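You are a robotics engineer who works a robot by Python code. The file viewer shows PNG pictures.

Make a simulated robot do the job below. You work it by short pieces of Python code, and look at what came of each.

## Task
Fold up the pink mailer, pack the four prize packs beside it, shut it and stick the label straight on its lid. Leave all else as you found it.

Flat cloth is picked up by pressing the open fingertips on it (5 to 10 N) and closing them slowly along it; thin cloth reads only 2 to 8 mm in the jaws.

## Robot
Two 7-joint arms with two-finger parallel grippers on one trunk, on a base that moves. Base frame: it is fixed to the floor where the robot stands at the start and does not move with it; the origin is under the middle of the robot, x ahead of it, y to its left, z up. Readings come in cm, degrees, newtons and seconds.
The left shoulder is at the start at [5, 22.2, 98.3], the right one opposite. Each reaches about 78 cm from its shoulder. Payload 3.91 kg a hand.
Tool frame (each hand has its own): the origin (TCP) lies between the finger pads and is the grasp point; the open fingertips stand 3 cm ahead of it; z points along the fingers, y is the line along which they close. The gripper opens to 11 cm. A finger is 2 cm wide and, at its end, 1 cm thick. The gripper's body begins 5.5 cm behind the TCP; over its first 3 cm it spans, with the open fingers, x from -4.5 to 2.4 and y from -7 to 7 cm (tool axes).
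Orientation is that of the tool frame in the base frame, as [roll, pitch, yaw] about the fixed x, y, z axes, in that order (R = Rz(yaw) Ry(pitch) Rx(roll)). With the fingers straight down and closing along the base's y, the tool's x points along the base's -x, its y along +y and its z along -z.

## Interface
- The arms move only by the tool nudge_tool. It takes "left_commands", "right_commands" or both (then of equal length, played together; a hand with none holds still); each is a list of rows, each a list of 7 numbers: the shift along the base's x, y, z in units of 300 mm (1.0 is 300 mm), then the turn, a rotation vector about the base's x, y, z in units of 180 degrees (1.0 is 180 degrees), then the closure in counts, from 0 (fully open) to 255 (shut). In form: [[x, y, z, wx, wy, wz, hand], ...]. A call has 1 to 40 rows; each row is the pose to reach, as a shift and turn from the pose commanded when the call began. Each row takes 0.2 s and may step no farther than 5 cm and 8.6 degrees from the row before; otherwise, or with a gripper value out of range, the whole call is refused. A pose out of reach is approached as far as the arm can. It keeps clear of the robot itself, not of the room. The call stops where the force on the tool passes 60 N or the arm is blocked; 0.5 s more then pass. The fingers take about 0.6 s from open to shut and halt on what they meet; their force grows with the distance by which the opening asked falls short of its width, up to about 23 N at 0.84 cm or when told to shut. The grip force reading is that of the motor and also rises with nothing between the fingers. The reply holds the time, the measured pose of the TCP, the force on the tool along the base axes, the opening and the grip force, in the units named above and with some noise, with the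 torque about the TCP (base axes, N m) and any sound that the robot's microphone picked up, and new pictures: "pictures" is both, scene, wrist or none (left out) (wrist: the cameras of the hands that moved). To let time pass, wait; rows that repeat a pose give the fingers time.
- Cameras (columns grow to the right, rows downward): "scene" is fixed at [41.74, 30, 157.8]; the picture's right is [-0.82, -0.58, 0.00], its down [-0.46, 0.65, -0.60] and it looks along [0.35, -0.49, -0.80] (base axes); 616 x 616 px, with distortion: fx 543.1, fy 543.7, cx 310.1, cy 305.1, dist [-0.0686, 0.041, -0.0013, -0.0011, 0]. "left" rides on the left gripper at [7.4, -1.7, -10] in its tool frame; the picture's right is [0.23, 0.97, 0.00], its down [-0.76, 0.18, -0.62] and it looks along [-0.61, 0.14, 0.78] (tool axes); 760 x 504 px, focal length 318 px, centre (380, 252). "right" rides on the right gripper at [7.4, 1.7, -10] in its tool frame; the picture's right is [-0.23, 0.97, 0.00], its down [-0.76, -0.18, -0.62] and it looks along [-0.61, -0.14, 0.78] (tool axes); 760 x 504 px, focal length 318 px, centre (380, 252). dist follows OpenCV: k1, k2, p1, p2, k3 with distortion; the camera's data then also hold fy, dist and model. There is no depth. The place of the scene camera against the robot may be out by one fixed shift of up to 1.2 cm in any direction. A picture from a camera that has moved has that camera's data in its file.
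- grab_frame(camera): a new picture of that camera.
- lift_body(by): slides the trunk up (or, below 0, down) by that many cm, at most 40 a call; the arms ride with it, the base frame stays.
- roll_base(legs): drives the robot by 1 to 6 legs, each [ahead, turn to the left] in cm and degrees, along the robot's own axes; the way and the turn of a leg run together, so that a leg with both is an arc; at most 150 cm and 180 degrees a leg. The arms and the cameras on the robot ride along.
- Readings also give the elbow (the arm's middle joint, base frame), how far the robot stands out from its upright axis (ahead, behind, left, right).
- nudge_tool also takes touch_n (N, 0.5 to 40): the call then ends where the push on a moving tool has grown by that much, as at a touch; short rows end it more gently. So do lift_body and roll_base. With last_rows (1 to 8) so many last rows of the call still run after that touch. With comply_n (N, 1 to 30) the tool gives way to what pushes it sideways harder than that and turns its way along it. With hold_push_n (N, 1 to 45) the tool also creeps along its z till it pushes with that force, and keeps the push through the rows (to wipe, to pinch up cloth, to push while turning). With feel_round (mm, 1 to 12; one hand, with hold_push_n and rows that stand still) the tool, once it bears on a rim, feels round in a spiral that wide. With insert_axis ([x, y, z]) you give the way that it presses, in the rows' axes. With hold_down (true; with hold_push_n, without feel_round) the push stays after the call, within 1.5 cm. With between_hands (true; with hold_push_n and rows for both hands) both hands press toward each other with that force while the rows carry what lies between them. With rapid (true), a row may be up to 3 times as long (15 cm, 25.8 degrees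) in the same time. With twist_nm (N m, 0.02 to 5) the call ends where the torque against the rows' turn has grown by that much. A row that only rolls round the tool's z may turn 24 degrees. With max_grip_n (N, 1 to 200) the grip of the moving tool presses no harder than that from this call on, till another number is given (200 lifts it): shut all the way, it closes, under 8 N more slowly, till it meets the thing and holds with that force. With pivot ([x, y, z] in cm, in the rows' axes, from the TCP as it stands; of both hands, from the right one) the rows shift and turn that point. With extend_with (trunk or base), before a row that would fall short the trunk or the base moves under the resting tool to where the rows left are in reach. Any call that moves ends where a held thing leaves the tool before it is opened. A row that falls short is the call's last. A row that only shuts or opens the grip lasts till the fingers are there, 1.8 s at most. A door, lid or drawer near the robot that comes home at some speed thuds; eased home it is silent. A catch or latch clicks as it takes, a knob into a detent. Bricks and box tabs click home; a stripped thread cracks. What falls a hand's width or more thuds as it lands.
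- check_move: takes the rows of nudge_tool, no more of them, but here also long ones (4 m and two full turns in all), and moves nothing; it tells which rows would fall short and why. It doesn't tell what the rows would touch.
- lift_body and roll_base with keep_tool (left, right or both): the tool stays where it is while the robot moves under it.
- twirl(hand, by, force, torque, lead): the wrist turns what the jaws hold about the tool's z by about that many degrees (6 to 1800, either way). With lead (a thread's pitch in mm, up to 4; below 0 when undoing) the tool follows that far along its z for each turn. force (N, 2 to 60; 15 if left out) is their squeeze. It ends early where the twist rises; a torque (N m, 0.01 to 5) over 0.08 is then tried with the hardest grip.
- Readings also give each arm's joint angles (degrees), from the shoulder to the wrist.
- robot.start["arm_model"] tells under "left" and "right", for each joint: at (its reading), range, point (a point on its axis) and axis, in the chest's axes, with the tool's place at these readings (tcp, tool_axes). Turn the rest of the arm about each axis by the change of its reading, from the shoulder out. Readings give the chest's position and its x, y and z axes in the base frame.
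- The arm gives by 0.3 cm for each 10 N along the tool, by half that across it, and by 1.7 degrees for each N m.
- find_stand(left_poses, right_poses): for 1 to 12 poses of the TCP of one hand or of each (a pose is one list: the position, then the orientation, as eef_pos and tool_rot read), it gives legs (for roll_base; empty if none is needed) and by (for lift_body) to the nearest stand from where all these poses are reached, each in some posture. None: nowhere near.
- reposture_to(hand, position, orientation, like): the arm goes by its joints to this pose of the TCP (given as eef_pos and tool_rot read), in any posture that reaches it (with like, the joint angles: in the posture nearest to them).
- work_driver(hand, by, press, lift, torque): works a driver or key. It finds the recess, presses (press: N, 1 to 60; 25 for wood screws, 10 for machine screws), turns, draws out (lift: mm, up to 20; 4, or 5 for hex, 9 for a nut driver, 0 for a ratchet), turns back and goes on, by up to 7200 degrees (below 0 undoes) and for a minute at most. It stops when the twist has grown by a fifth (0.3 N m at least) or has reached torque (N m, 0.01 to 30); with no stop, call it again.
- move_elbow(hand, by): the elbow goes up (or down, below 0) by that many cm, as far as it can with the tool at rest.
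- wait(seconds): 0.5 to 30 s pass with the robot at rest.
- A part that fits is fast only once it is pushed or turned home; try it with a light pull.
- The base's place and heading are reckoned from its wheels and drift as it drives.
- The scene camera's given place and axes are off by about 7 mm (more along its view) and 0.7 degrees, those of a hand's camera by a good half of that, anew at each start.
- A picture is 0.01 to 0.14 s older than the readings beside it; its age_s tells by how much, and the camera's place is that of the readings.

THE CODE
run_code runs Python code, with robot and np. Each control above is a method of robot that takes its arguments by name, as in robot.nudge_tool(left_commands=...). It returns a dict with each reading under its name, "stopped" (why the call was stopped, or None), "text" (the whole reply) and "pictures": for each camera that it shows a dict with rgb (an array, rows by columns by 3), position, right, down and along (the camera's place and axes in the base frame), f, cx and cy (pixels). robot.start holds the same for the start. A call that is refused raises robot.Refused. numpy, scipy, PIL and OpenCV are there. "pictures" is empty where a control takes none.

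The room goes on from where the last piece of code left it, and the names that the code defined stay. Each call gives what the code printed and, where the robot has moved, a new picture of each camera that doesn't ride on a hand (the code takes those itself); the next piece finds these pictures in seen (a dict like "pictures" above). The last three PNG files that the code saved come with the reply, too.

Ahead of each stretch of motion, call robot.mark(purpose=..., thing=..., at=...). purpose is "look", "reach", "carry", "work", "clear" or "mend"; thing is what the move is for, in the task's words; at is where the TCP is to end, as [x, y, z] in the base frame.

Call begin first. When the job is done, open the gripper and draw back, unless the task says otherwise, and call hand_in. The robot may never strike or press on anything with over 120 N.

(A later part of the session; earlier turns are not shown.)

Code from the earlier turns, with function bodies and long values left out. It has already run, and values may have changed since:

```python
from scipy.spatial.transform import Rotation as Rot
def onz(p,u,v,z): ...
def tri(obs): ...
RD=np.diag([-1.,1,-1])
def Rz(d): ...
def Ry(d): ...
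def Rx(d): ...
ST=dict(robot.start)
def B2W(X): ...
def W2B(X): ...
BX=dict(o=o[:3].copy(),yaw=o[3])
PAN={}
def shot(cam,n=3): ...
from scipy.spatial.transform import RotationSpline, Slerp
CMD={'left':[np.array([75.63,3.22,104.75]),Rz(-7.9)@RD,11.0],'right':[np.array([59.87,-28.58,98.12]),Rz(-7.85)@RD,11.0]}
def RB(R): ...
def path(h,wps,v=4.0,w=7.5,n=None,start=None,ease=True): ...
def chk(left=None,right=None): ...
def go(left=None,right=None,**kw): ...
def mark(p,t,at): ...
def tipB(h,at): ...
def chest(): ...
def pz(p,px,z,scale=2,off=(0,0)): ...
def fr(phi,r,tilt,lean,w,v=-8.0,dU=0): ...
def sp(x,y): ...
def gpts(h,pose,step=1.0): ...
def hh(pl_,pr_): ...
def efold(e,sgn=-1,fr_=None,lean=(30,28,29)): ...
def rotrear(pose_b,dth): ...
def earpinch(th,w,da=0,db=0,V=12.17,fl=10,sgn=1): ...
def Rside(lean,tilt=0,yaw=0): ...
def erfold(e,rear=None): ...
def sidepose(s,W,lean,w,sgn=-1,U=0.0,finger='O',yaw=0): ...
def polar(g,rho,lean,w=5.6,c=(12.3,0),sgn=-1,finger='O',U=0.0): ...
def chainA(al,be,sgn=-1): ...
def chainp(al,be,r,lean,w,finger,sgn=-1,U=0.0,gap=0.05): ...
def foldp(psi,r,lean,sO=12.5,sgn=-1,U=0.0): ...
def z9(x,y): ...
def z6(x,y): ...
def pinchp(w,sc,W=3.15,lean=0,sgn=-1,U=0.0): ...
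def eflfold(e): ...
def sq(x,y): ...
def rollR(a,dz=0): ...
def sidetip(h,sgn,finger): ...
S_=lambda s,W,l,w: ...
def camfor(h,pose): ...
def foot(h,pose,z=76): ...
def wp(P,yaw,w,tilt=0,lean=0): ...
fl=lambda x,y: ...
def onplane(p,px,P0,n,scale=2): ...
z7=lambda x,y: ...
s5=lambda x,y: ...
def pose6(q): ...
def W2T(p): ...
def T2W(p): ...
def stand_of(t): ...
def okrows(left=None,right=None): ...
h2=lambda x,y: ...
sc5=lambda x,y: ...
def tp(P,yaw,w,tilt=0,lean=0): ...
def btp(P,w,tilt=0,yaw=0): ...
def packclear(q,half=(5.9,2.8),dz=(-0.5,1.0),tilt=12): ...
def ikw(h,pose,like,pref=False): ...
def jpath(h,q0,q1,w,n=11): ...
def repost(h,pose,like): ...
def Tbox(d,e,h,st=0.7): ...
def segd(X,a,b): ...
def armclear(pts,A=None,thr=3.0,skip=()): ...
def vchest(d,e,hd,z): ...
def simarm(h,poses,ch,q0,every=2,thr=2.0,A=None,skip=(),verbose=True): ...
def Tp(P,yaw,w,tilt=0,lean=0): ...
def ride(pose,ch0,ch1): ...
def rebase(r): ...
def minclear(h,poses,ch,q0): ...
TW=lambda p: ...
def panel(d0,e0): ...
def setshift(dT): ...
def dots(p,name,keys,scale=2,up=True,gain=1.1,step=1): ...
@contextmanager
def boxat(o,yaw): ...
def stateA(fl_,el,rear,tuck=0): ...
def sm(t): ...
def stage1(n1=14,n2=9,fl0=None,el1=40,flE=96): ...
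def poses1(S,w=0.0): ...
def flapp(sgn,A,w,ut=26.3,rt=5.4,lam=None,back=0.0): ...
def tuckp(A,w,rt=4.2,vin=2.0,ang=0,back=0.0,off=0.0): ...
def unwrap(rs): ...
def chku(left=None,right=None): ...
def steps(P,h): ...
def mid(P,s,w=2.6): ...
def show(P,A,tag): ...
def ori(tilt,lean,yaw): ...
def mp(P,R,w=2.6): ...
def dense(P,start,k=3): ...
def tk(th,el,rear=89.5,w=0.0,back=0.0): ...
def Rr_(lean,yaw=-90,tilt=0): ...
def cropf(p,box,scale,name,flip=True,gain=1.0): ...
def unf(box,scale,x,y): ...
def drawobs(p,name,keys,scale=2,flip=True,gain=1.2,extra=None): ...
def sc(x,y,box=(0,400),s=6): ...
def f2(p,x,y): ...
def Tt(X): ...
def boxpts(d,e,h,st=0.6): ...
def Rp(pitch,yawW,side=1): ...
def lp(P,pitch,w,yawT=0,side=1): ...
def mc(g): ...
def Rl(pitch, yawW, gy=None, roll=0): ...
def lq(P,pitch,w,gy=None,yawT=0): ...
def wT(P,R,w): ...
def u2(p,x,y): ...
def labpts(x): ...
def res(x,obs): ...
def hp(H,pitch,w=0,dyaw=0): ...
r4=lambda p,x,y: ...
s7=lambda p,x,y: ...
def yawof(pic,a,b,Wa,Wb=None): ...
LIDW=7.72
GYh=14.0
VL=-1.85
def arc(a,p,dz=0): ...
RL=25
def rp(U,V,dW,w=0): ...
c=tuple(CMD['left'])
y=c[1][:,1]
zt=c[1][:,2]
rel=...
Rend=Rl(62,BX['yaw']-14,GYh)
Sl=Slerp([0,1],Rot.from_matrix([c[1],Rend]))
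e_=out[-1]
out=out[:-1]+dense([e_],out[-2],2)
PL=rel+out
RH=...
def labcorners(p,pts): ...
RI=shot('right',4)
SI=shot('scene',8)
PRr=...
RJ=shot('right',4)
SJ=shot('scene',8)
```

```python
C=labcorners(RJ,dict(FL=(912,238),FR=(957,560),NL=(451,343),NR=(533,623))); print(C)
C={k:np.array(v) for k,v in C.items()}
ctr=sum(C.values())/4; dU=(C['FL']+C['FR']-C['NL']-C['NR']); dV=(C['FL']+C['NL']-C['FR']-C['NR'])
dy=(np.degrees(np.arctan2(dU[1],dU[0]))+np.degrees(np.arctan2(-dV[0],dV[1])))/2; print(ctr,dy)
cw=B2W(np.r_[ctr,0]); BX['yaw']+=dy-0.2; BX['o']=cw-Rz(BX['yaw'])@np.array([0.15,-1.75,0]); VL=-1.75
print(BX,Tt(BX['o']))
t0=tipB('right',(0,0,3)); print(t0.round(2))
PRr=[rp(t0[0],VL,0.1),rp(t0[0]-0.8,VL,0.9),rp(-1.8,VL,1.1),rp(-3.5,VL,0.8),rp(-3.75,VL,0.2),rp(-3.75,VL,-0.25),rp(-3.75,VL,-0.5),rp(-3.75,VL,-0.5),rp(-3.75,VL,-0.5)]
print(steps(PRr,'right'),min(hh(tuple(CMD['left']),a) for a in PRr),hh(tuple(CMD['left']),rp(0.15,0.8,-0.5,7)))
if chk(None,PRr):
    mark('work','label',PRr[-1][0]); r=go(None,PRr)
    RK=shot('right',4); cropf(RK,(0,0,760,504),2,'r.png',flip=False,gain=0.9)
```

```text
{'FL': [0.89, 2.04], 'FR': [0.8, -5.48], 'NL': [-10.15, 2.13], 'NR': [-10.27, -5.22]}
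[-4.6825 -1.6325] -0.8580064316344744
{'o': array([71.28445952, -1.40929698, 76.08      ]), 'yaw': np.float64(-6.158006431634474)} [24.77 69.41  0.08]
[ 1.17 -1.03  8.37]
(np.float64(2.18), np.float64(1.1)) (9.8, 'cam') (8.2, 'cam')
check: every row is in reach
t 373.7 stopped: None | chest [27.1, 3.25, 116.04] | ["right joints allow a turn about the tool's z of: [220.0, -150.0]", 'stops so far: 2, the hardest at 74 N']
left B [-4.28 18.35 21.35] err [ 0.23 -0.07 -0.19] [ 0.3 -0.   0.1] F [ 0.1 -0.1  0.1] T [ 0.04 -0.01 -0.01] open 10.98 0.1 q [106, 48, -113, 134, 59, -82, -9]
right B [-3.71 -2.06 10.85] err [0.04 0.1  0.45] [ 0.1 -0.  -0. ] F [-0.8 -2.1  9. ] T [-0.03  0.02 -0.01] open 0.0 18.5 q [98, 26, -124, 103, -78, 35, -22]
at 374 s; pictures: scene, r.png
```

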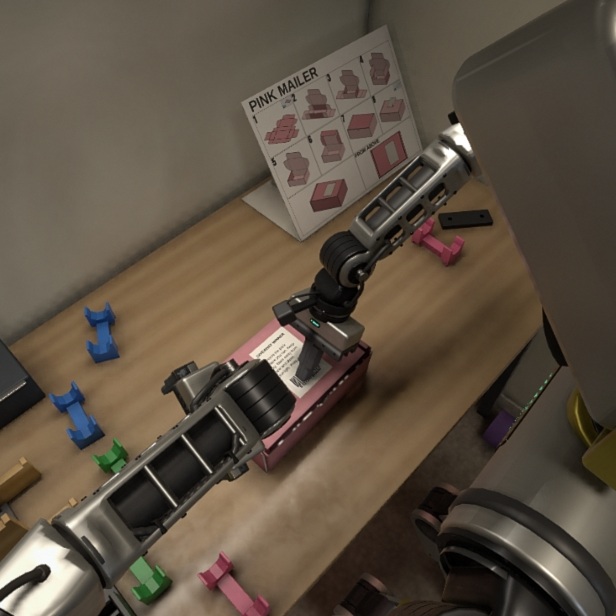

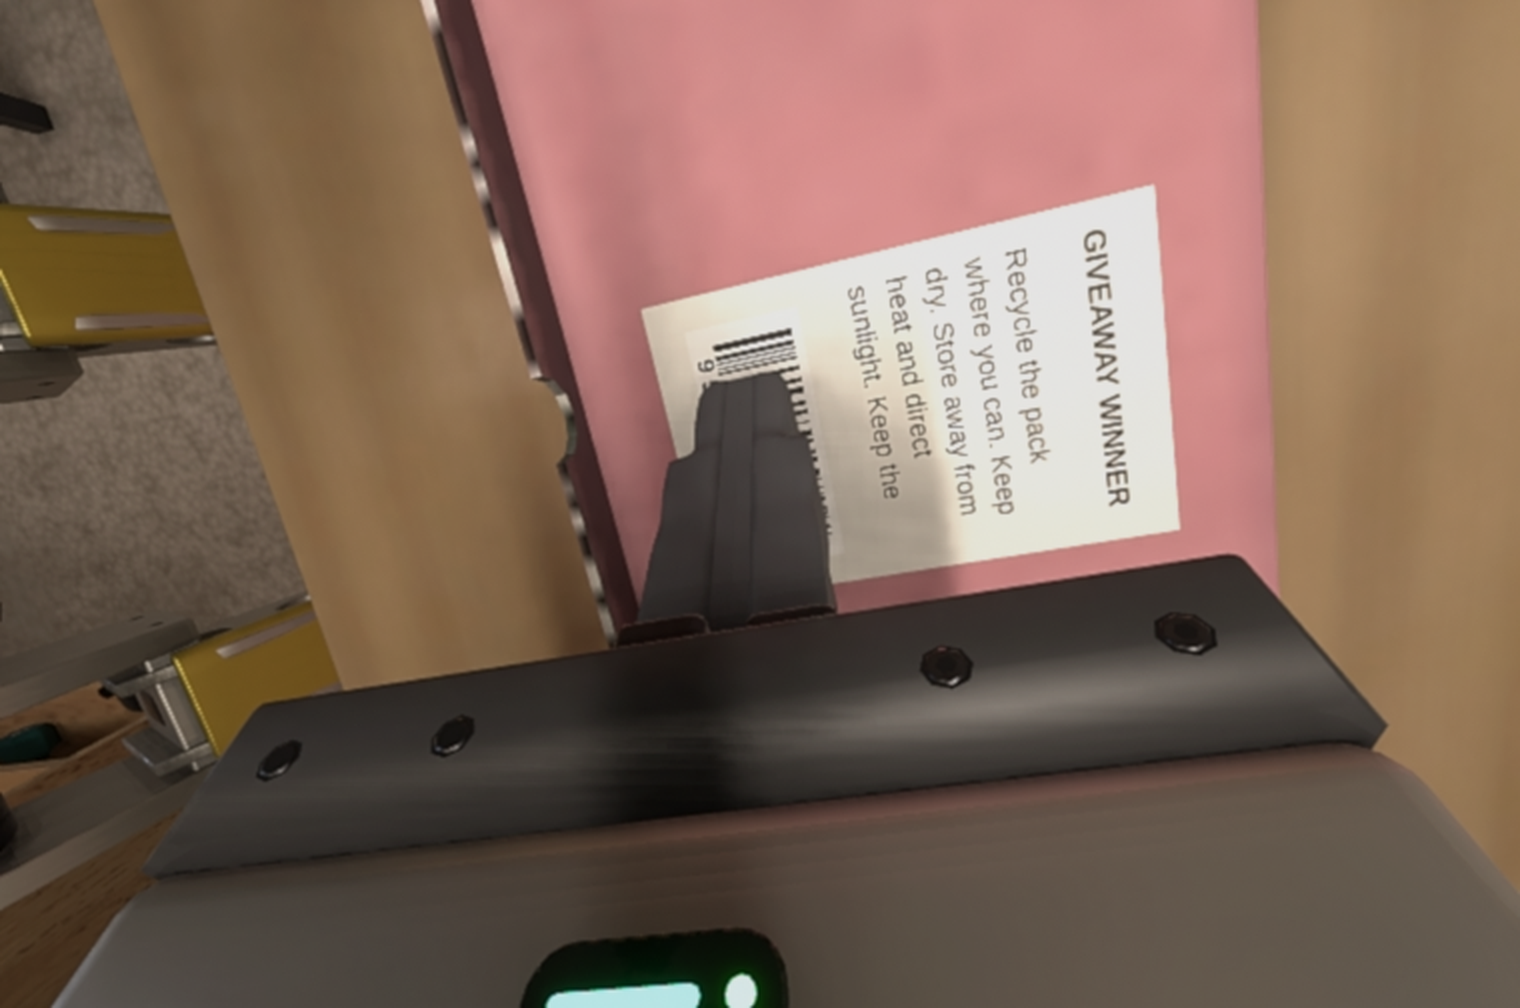

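```python
print(labcorners(RK,dict(FL=(1155,184),FR=(1181,530),NL=(641,309))))
W_=6.8; U0=0.15; Va=0.55; Vb=-4.1
P1=[rp(-3.75,VL,0.2),rp(-3.2,VL+0.3,1.1,1.5),rp(-1.6,-0.5,1.5,4.2),rp(-0.2,Va-0.1,1.2,W_),rp(U0,Va,0.7,W_),rp(U0,Va,0.15,W_),rp(U0,Va,-0.4,W_),rp(U0,Va,-0.75,W_),rp(U0,Va,-0.75,W_),rp(U0,Va,-0.75,W_)]
P2=[rp(U0,Va,0.0,W_),rp(U0,Va-0.5,0.9,W_),rp(U0,-1.8,1.2,W_),rp(U0,Vb+0.4,0.9,W_),rp(U0,Vb,0.2,W_),rp(U0,Vb,-0.4,W_),rp(U0,Vb,-0.75,W_),rp(U0,Vb,-0.75,W_),rp(U0,Vb,-0.75,W_)]
if chk(None,P1+P2):
    mark('work','label',P1[-1][0]); r=go(None,P1)
    RL1=shot('right',3); cropf(RL1,(0,0,760,504),2,'r1.png',flip=False,gain=0.9)
    if not r['stopped'] and 6<ST['right_wrist_force'][2]<22:
        mark('work','label',P2[-1][0]); r=go(None,P2)
        RL2=shot('right',3); cropf(RL2,(0,0,760,504),2,'r2.png',flip=False,gain=0.9)
```

```text
{'FL': [5.71, 2.1], 'FR': [5.78, -5.47], 'NL': [-5.52, 1.98]}
check: every row is in reach
t 375.8 stopped: None | chest [27.02, 3.35, 116.06] | ["right joints allow a turn about the tool's z of: [230.0, -140.0]", 'stops so far: 2, the hardest at 74 N']
left B [-4.35 18.35 21.39] err [ 0.16 -0.06 -0.15] [ 0.2 -0.2 -0. ] F [-0.1  0.1  0.2] T [ 0.03 -0.01  0.  ] open 10.98 0.0 q [106, 48, -113, 134, 59, -81, -9]
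right B [ 0.31  0.08 10.96] err [ 0.16 -0.05  0.81] [ 0.1 -1.5 -0.3] F [-3.9 -3.6 19.3] T [-0.04 -0.56 -0.11] open 6.68 0.0 q [95, 21, -120, 92, -74, 38, -28]
t 377.7 stopped: None | chest [26.98, 3.3, 115.73] | ["right joints allow a turn about the tool's z of: [230.0, -140.0]", 'stops so far: 2, the hardest at 74 N']
left B [-4.34 18.37 21.4 ] err [ 0.17 -0.04 -0.14] [ 0.2 -0.2 -0. ] F [0.5 0.3 0.2] T [ 0.01 -0.01 -0.01] open 10.98 0.1 q [107, 48, -113, 134, 60, -82, -10]
right B [ 0.18 -4.63 10.96] err [ 0.03 -0.11  0.81] [ 0.2 -1.1 -0.2] F [-4.4 -2.3 15.5] T [-0.04 -0.44 -0.08] open 6.67 0.0 q [97, 28, -121, 96, -72, 39, -34]
at 378 s; pictures: scene, r1.png, r2.png
```

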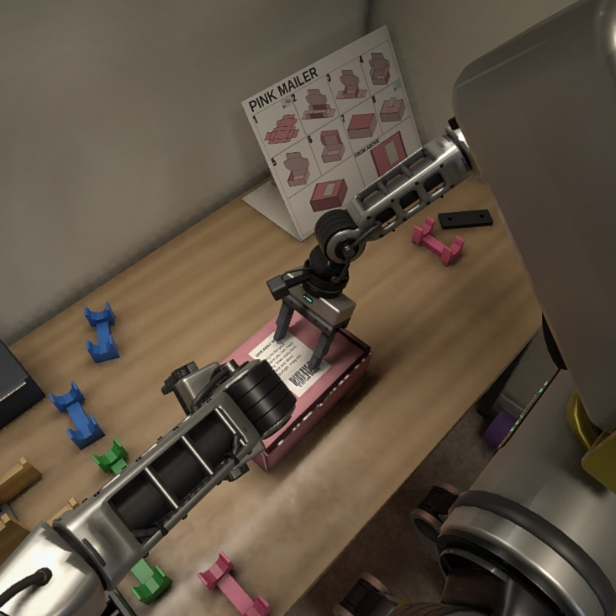

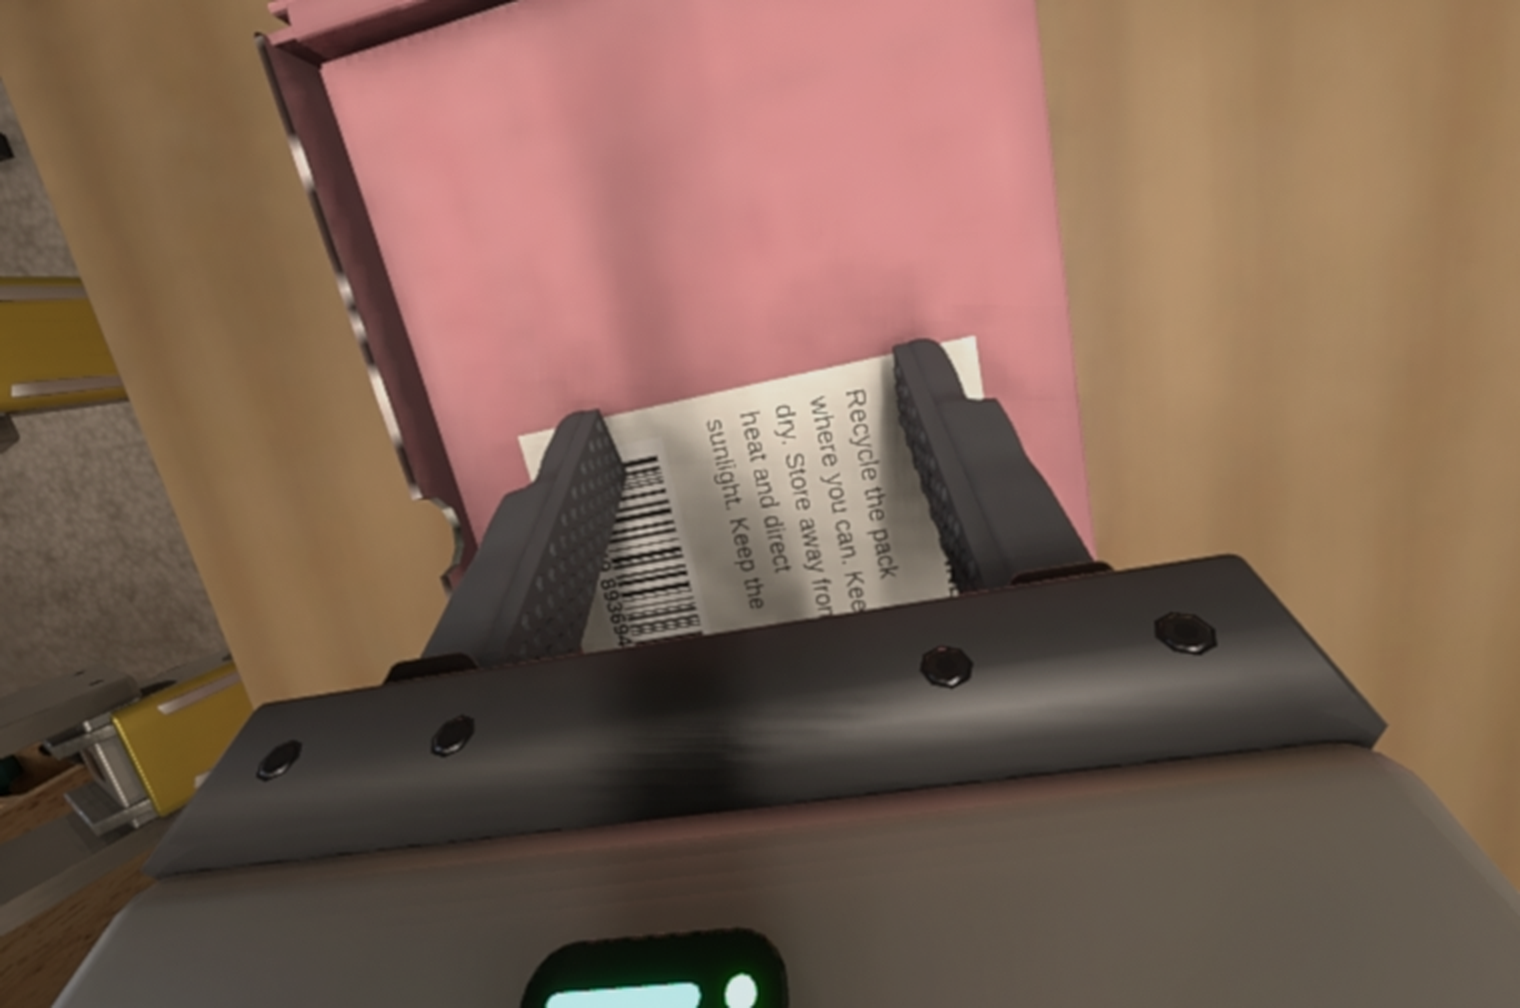

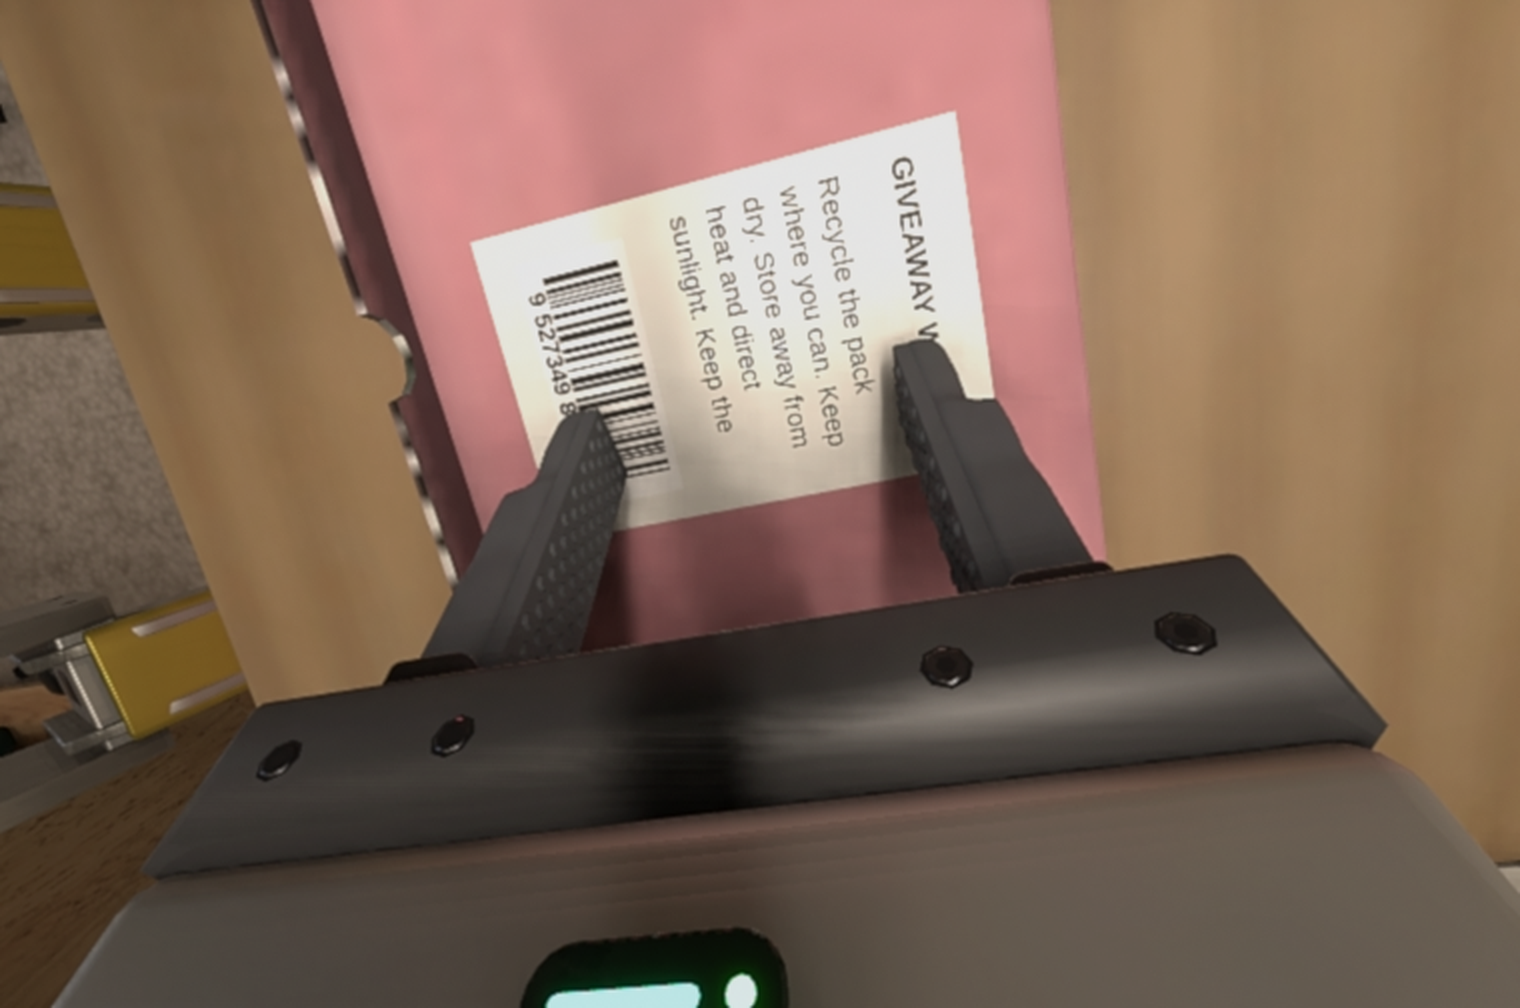

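```python
SK=shot('scene',10); LK3=shot('left',5)
cropf(SK,(215,305,385,480),7,'s.png',flip=False,gain=1.2); cropf(LK3,(230,150,500,330),5,'l.png',flip=False,gain=1.1)
for k,o in dict(NL=[u2(RL1,518,436),u2(RL2,470,243)],FL=[u2(RL1,975,336),u2(RL2,955,111)],notchL=[u2(RL1,415,498),u2(RL2,361,316)]).items():
    X,e=tri(o); print(k,W2B(X).round(2),e)
for n,p,pts in (('RL1',RL1,dict(NL=(518,436),FL=(975,336),notch=(415,498),lidNL=(322,66))),('RL2',RL2,dict(NL=(470,243),FL=(955,111),notch=(361,316))),('RK',RK,dict(NL=(641,309),FL=(1155,184),notch=(534,379)))):
    print(n,W2B(np.array(p['position'])).round(1),labcorners(p,pts))
```

```text
NL [-5.44  1.98  7.53] [0.02, 0.02]
FL [5.77 2.03 7.96] [0.02, 0.02]
notchL [-8.66  0.99  7.53] [0.04, 0.04]
RL1 [ 2.   2.4 22.9] {'NL': [-5.29, 1.99], 'FL': [5.78, 2.03], 'notch': [-8.42, 1.01], 'lidNL': [-7.21, 10.71]}
RL2 [ 1.9 -2.2 23. ] {'NL': [-5.34, 1.91], 'FL': [5.83, 2.08], 'notch': [-8.52, 0.94]}
RK [-1.6  0.3 22.8] {'NL': [-5.52, 1.98], 'FL': [5.71, 2.1], 'notch': [-8.5, 0.97]}
at 378 s; pictures: s.png, l.png
```

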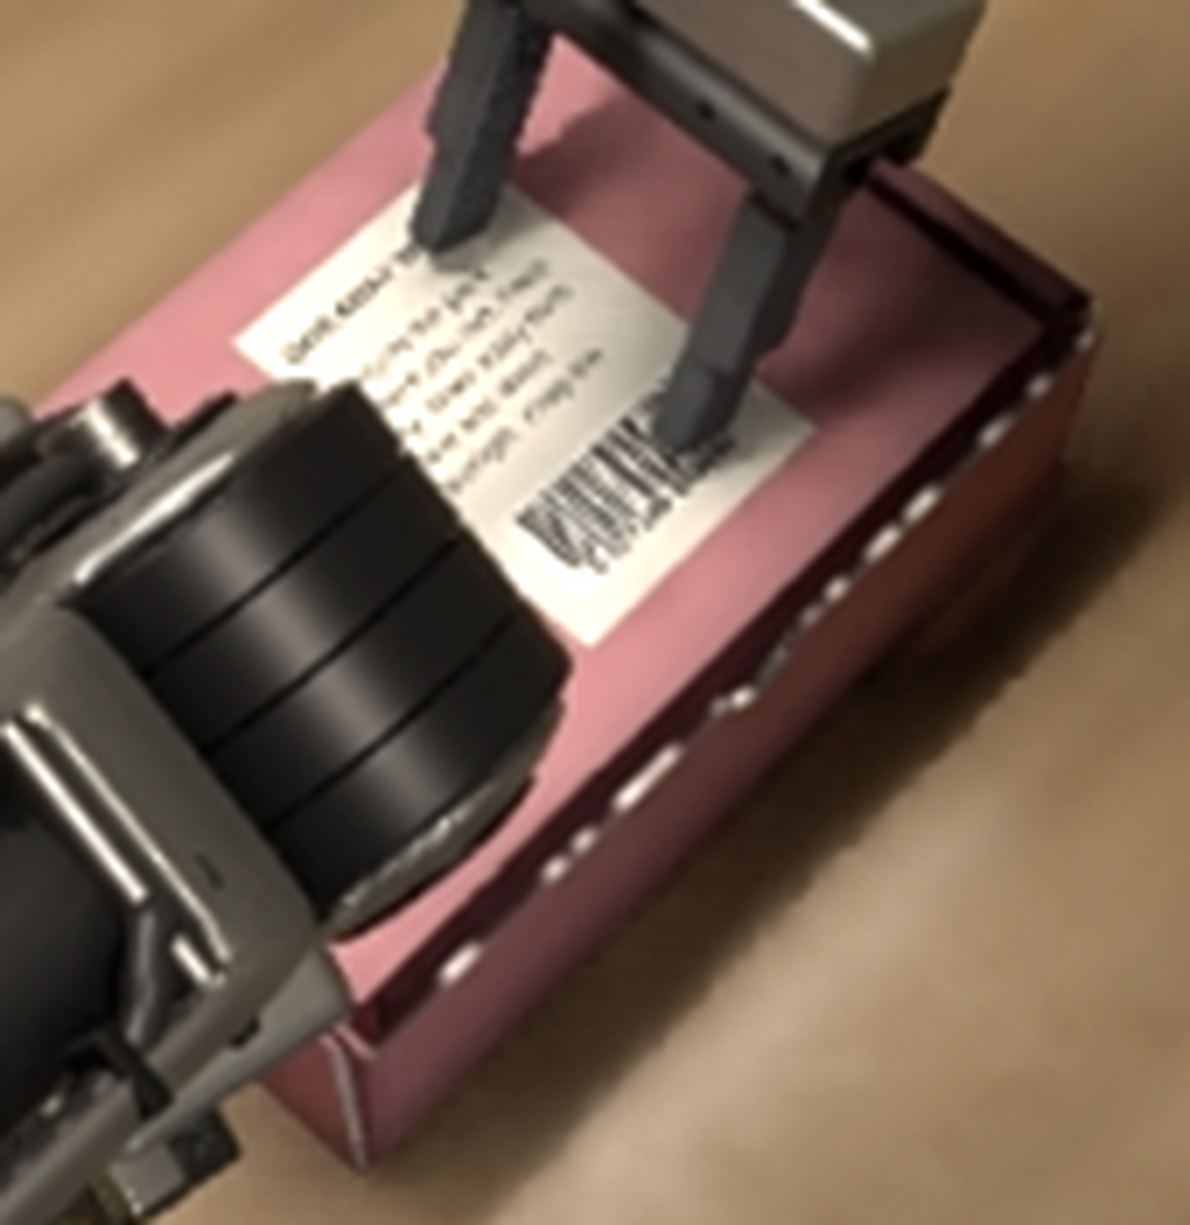

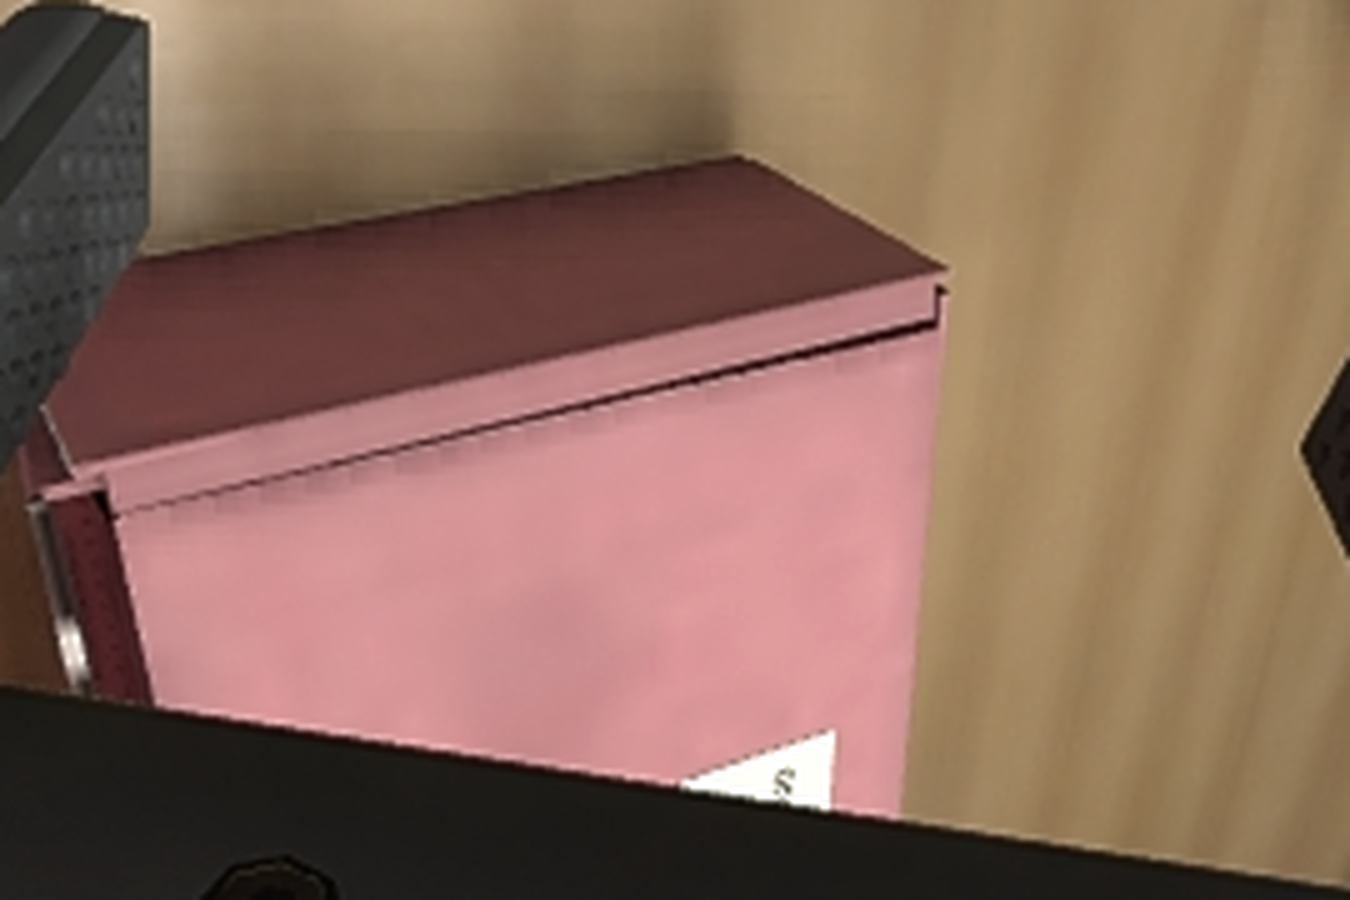

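```python
print('contacts',tipB('right',(-0.94,3.8,3)).round(2),tipB('right',(-0.94,-3.8,3)).round(2))
def rq(U,V,dW,w,th):
    R=RB(Ry(th)@Rx(RL)@Rz(-90)@RD); return (B2W(np.array([U,V,LIDW+0.06+dW]))-R@np.array([-0.94,0,3]),R,w)
print(np.round(rq(U0,Vb,-0.75,W_,0)[0]-P2[-1][0],2))
TH=-3.9
P3=[rq(U0,Vb,-0.77,W_,-1.5),rq(U0,Vb,-0.8,W_,-3),rq(U0,Vb,-0.82,W_,TH),rq(U0,Vb,-0.82,W_,TH),rq(U0,Vb,-0.82,W_,TH)]
P4=[rq(U0,Vb,0.0,W_,TH),rq(U0,Vb+0.5,0.9,W_,TH),rq(U0,-1.8,1.2,W_,TH),rq(U0,Va-0.4,0.9,W_,TH),rq(U0,Va,0.2,W_,TH),rq(U0,Va,-0.4,W_,TH),rq(U0,Va,-0.75,W_,TH),rq(U0,Va,-0.75,W_,TH),rq(U0,Va,-0.75,W_,TH)]
def split():
    F=Rz(-BX['yaw'])@np.array(ST['right_wrist_force']); T=Rz(-BX['yaw'])@np.array(ST['right_ft_torque'])*100
    d=-(T[1]+3.1*F[0])/3.8; print('far',round((F[2]+d)/2,1),'near',round((F[2]-d)/2,1),'contacts',tipB('right',(-0.94,3.8,3)).round(2),tipB('right',(-0.94,-3.8,3)).round(2)); return (F[2]-d)/2
split()
if chk(None,P3+P4):
    mark('work','label',P3[-1][0]); r=go(None,P3); n=split()
    if not r['stopped'] and 4<n<14:
        mark('work','label',P4[-1][0]); r=go(None,P4); split()
    RL3=shot('right',3); cropf(RL3,(0,0,760,504),2,'r.png',flip=False,gain=0.9)
```

```text
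contacts [ 4.04 -4.21  7.92] [-3.56 -4.19  7.77]
[0. 0. 0.]
far 15.3 near 0.2 contacts [ 4.04 -4.21  7.92] [-3.56 -4.19  7.77]
check: every row is in reach
t 378.9 stopped: None | chest [27.03, 3.31, 115.72] | ["right joints allow a turn about the tool's z of: [220.0, -140.0]", 'stops so far: 2, the hardest at 74 N']
left B [-4.3  18.36 21.38] err [ 0.21 -0.05 -0.16] [ 0.3 -0.  -0.1] F [0.1 0.4 0.6] T [-0.01 -0.    0.01] open 10.98 0.0 q [107, 48, -113, 134, 60, -82, -10]
right B [ 0.13 -4.55 11.14] err [ 0.2  -0.04  1.07] [0.6 0.6 0. ] F [ 0.2 -2.2 19.7] T [0.02 0.64 0.07] open 6.74 0.1 q [98, 29, -122, 98, -75, 36, -32]
far 1.4 near 18.3 contacts [ 4.1  -4.11  8.25] [-3.48 -4.11  7.82]
at 379 s; pictures: scene, r.png
```

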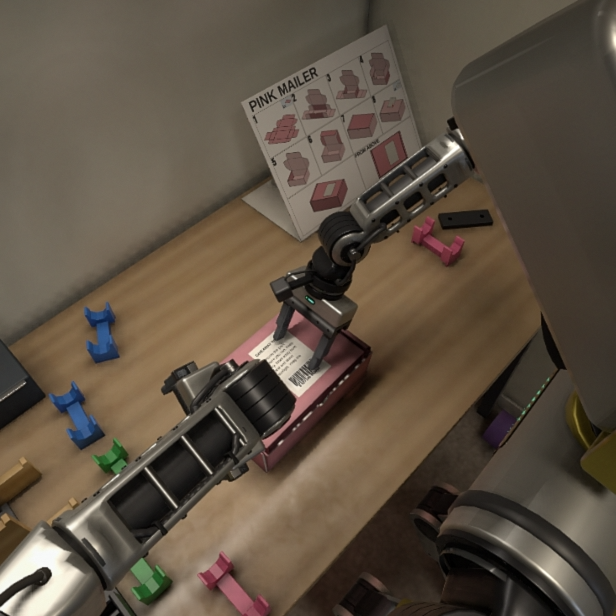

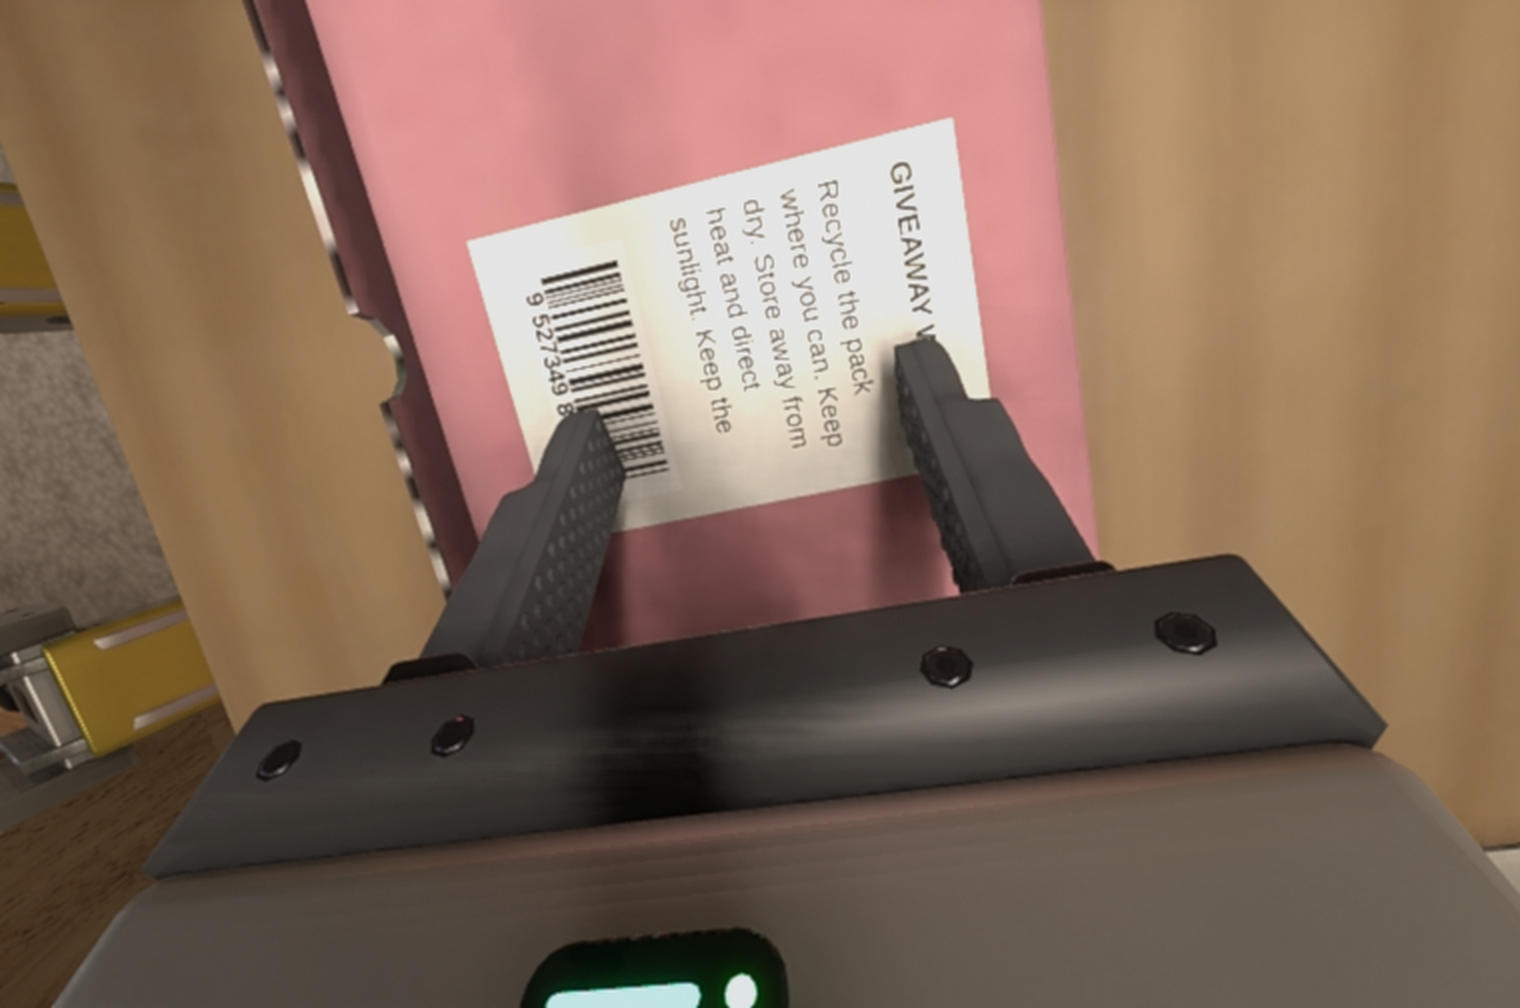

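```python
P4=[rq(U0,Vb,0.2,W_,TH),rq(U0,Vb+0.5,1.0,W_,TH),rq(U0,-1.8,1.3,W_,TH),rq(U0,Va-0.4,1.0,W_,TH),rq(U0,Va,0.4,W_,TH),rq(U0,Va,-0.05,W_,TH),rq(U0,Va,-0.3,W_,TH),rq(U0,Va,-0.3,W_,TH),rq(U0,Va,-0.3,W_,TH)]
mark('work','label',P4[-1][0]); r=go(None,P4); split()
```

```text
t 380.8 stopped: None | chest [27.17, 3.21, 115.71] | ["right joints allow a turn about the tool's z of: [230.0, -150.0]", 'stops so far: 2, the hardest at 74 N']
left B [-4.26 18.36 21.36] err [ 0.25 -0.05 -0.18] [ 0.3 -0.  -0.1] F [ 0.6 -0.   0.2] T [ 0.01  0.   -0.01] open 10.98 0.0 q [107, 48, -113, 134, 60, -82, -10]
right B [-0.06  0.17 11.02] err [-0.    0.04  0.43] [0.3 0.3 0.1] F [ 1.8 -0.8  9.9] T [-0.01  0.31  0.03] open 6.75 0.0 q [97, 21, -121, 95, -77, 36, -25]
far 0.1 near 9.8 contacts [3.92 0.61 8.15] [-3.67  0.6   7.68]
at 381 s; pictures: scene
```

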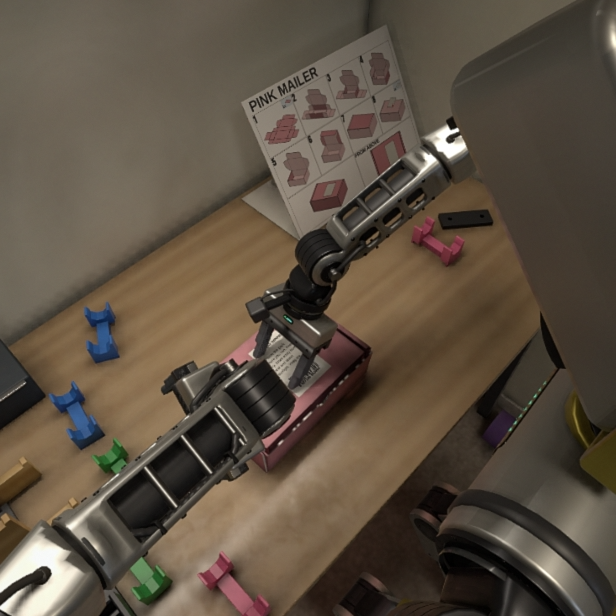

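```python
PRr=path('right',[rq(U0,Va-0.2,1.6,W_,TH),mp((-0.3,-5,16.5),Rr_(35),9.5),mp((-1,-15,23),Rr_(48),11)],v=3.6)
q=simarm('right',PRr,chest(),ST['right_joint angles'],every=2,thr=3,skip=tuple(PAN))
if chk(None,PRr):
    mark('clear','pink mailer',PRr[-1][0]); r=go(None,PRr); print([l for l in r['text'].split('\n') if 'sound' in l.lower()])
    RZ=shot('right',5); LZ=shot('left',5); SZ=shot('scene',10)
    cropf(RZ,(0,0,760,504),2,'r.png',flip=False,gain=1.0); cropf(LZ,(0,0,760,504),2,'l.png',flip=False,gain=1.0); cropf(SZ,(0,0,616,616),2,'s.png',flip=False,gain=1.2)
```

```text
0 tip [24.8 70.7  9.6] [99, 21, -121, 97, -77, 37, -24] 0.0 elb [15. 38. 43.] D 41.9  | 
2 tip [24.7 66.9 14.6] [100, 34, -115, 102, -67, 41, -36] 0.0 elb [12. 31. 43.] D 40.1  | 
4 tip [24.5 61.3 19. ] [99, 49, -109, 105, -57, 48, -51] 0.0 elb [ 8. 25. 42.] D 39.0  | 
6 tip [24.3 55.8 22.4] [98, 61, -104, 104, -47, 55, -63] 0.0 elb [ 3. 21. 41.] D 39.1  | 
7 tip [24.2 54.4 23.1] [97, 64, -103, 104, -45, 57, -66] 0.0 elb [ 2. 21. 41.] D 39.4  | 
check: every row is in reach
t 382.8 stopped: None | chest [27.22, 3.2, 115.96] | ["right joints allow a turn about the tool's z of: [260.0, -110.0]", 'stops so far: 2, the hardest at 74 N']
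left B [-4.36 18.33 21.28] err [ 0.15 -0.08 -0.26] [ 0.3 -0.  -0.1] F [-0.5 -0.3 -0.5] T [-0.01  0.01  0.03] open 10.98 0.0 q [107, 48, -113, 134, 60, -82, -9]
right B [ -0.85 -17.47  25.09] err [ 0.14 -0.21  0.07] [-0.1  0.1  0.1] F [-0.4 -0.   0.5] T [0.03 0.04 0.01] open 10.97 0.0 q [97, 64, -102, 103, -45, 57, -67]
[]
at 383 s; pictures: scene, r.png, l.png, s.png
```

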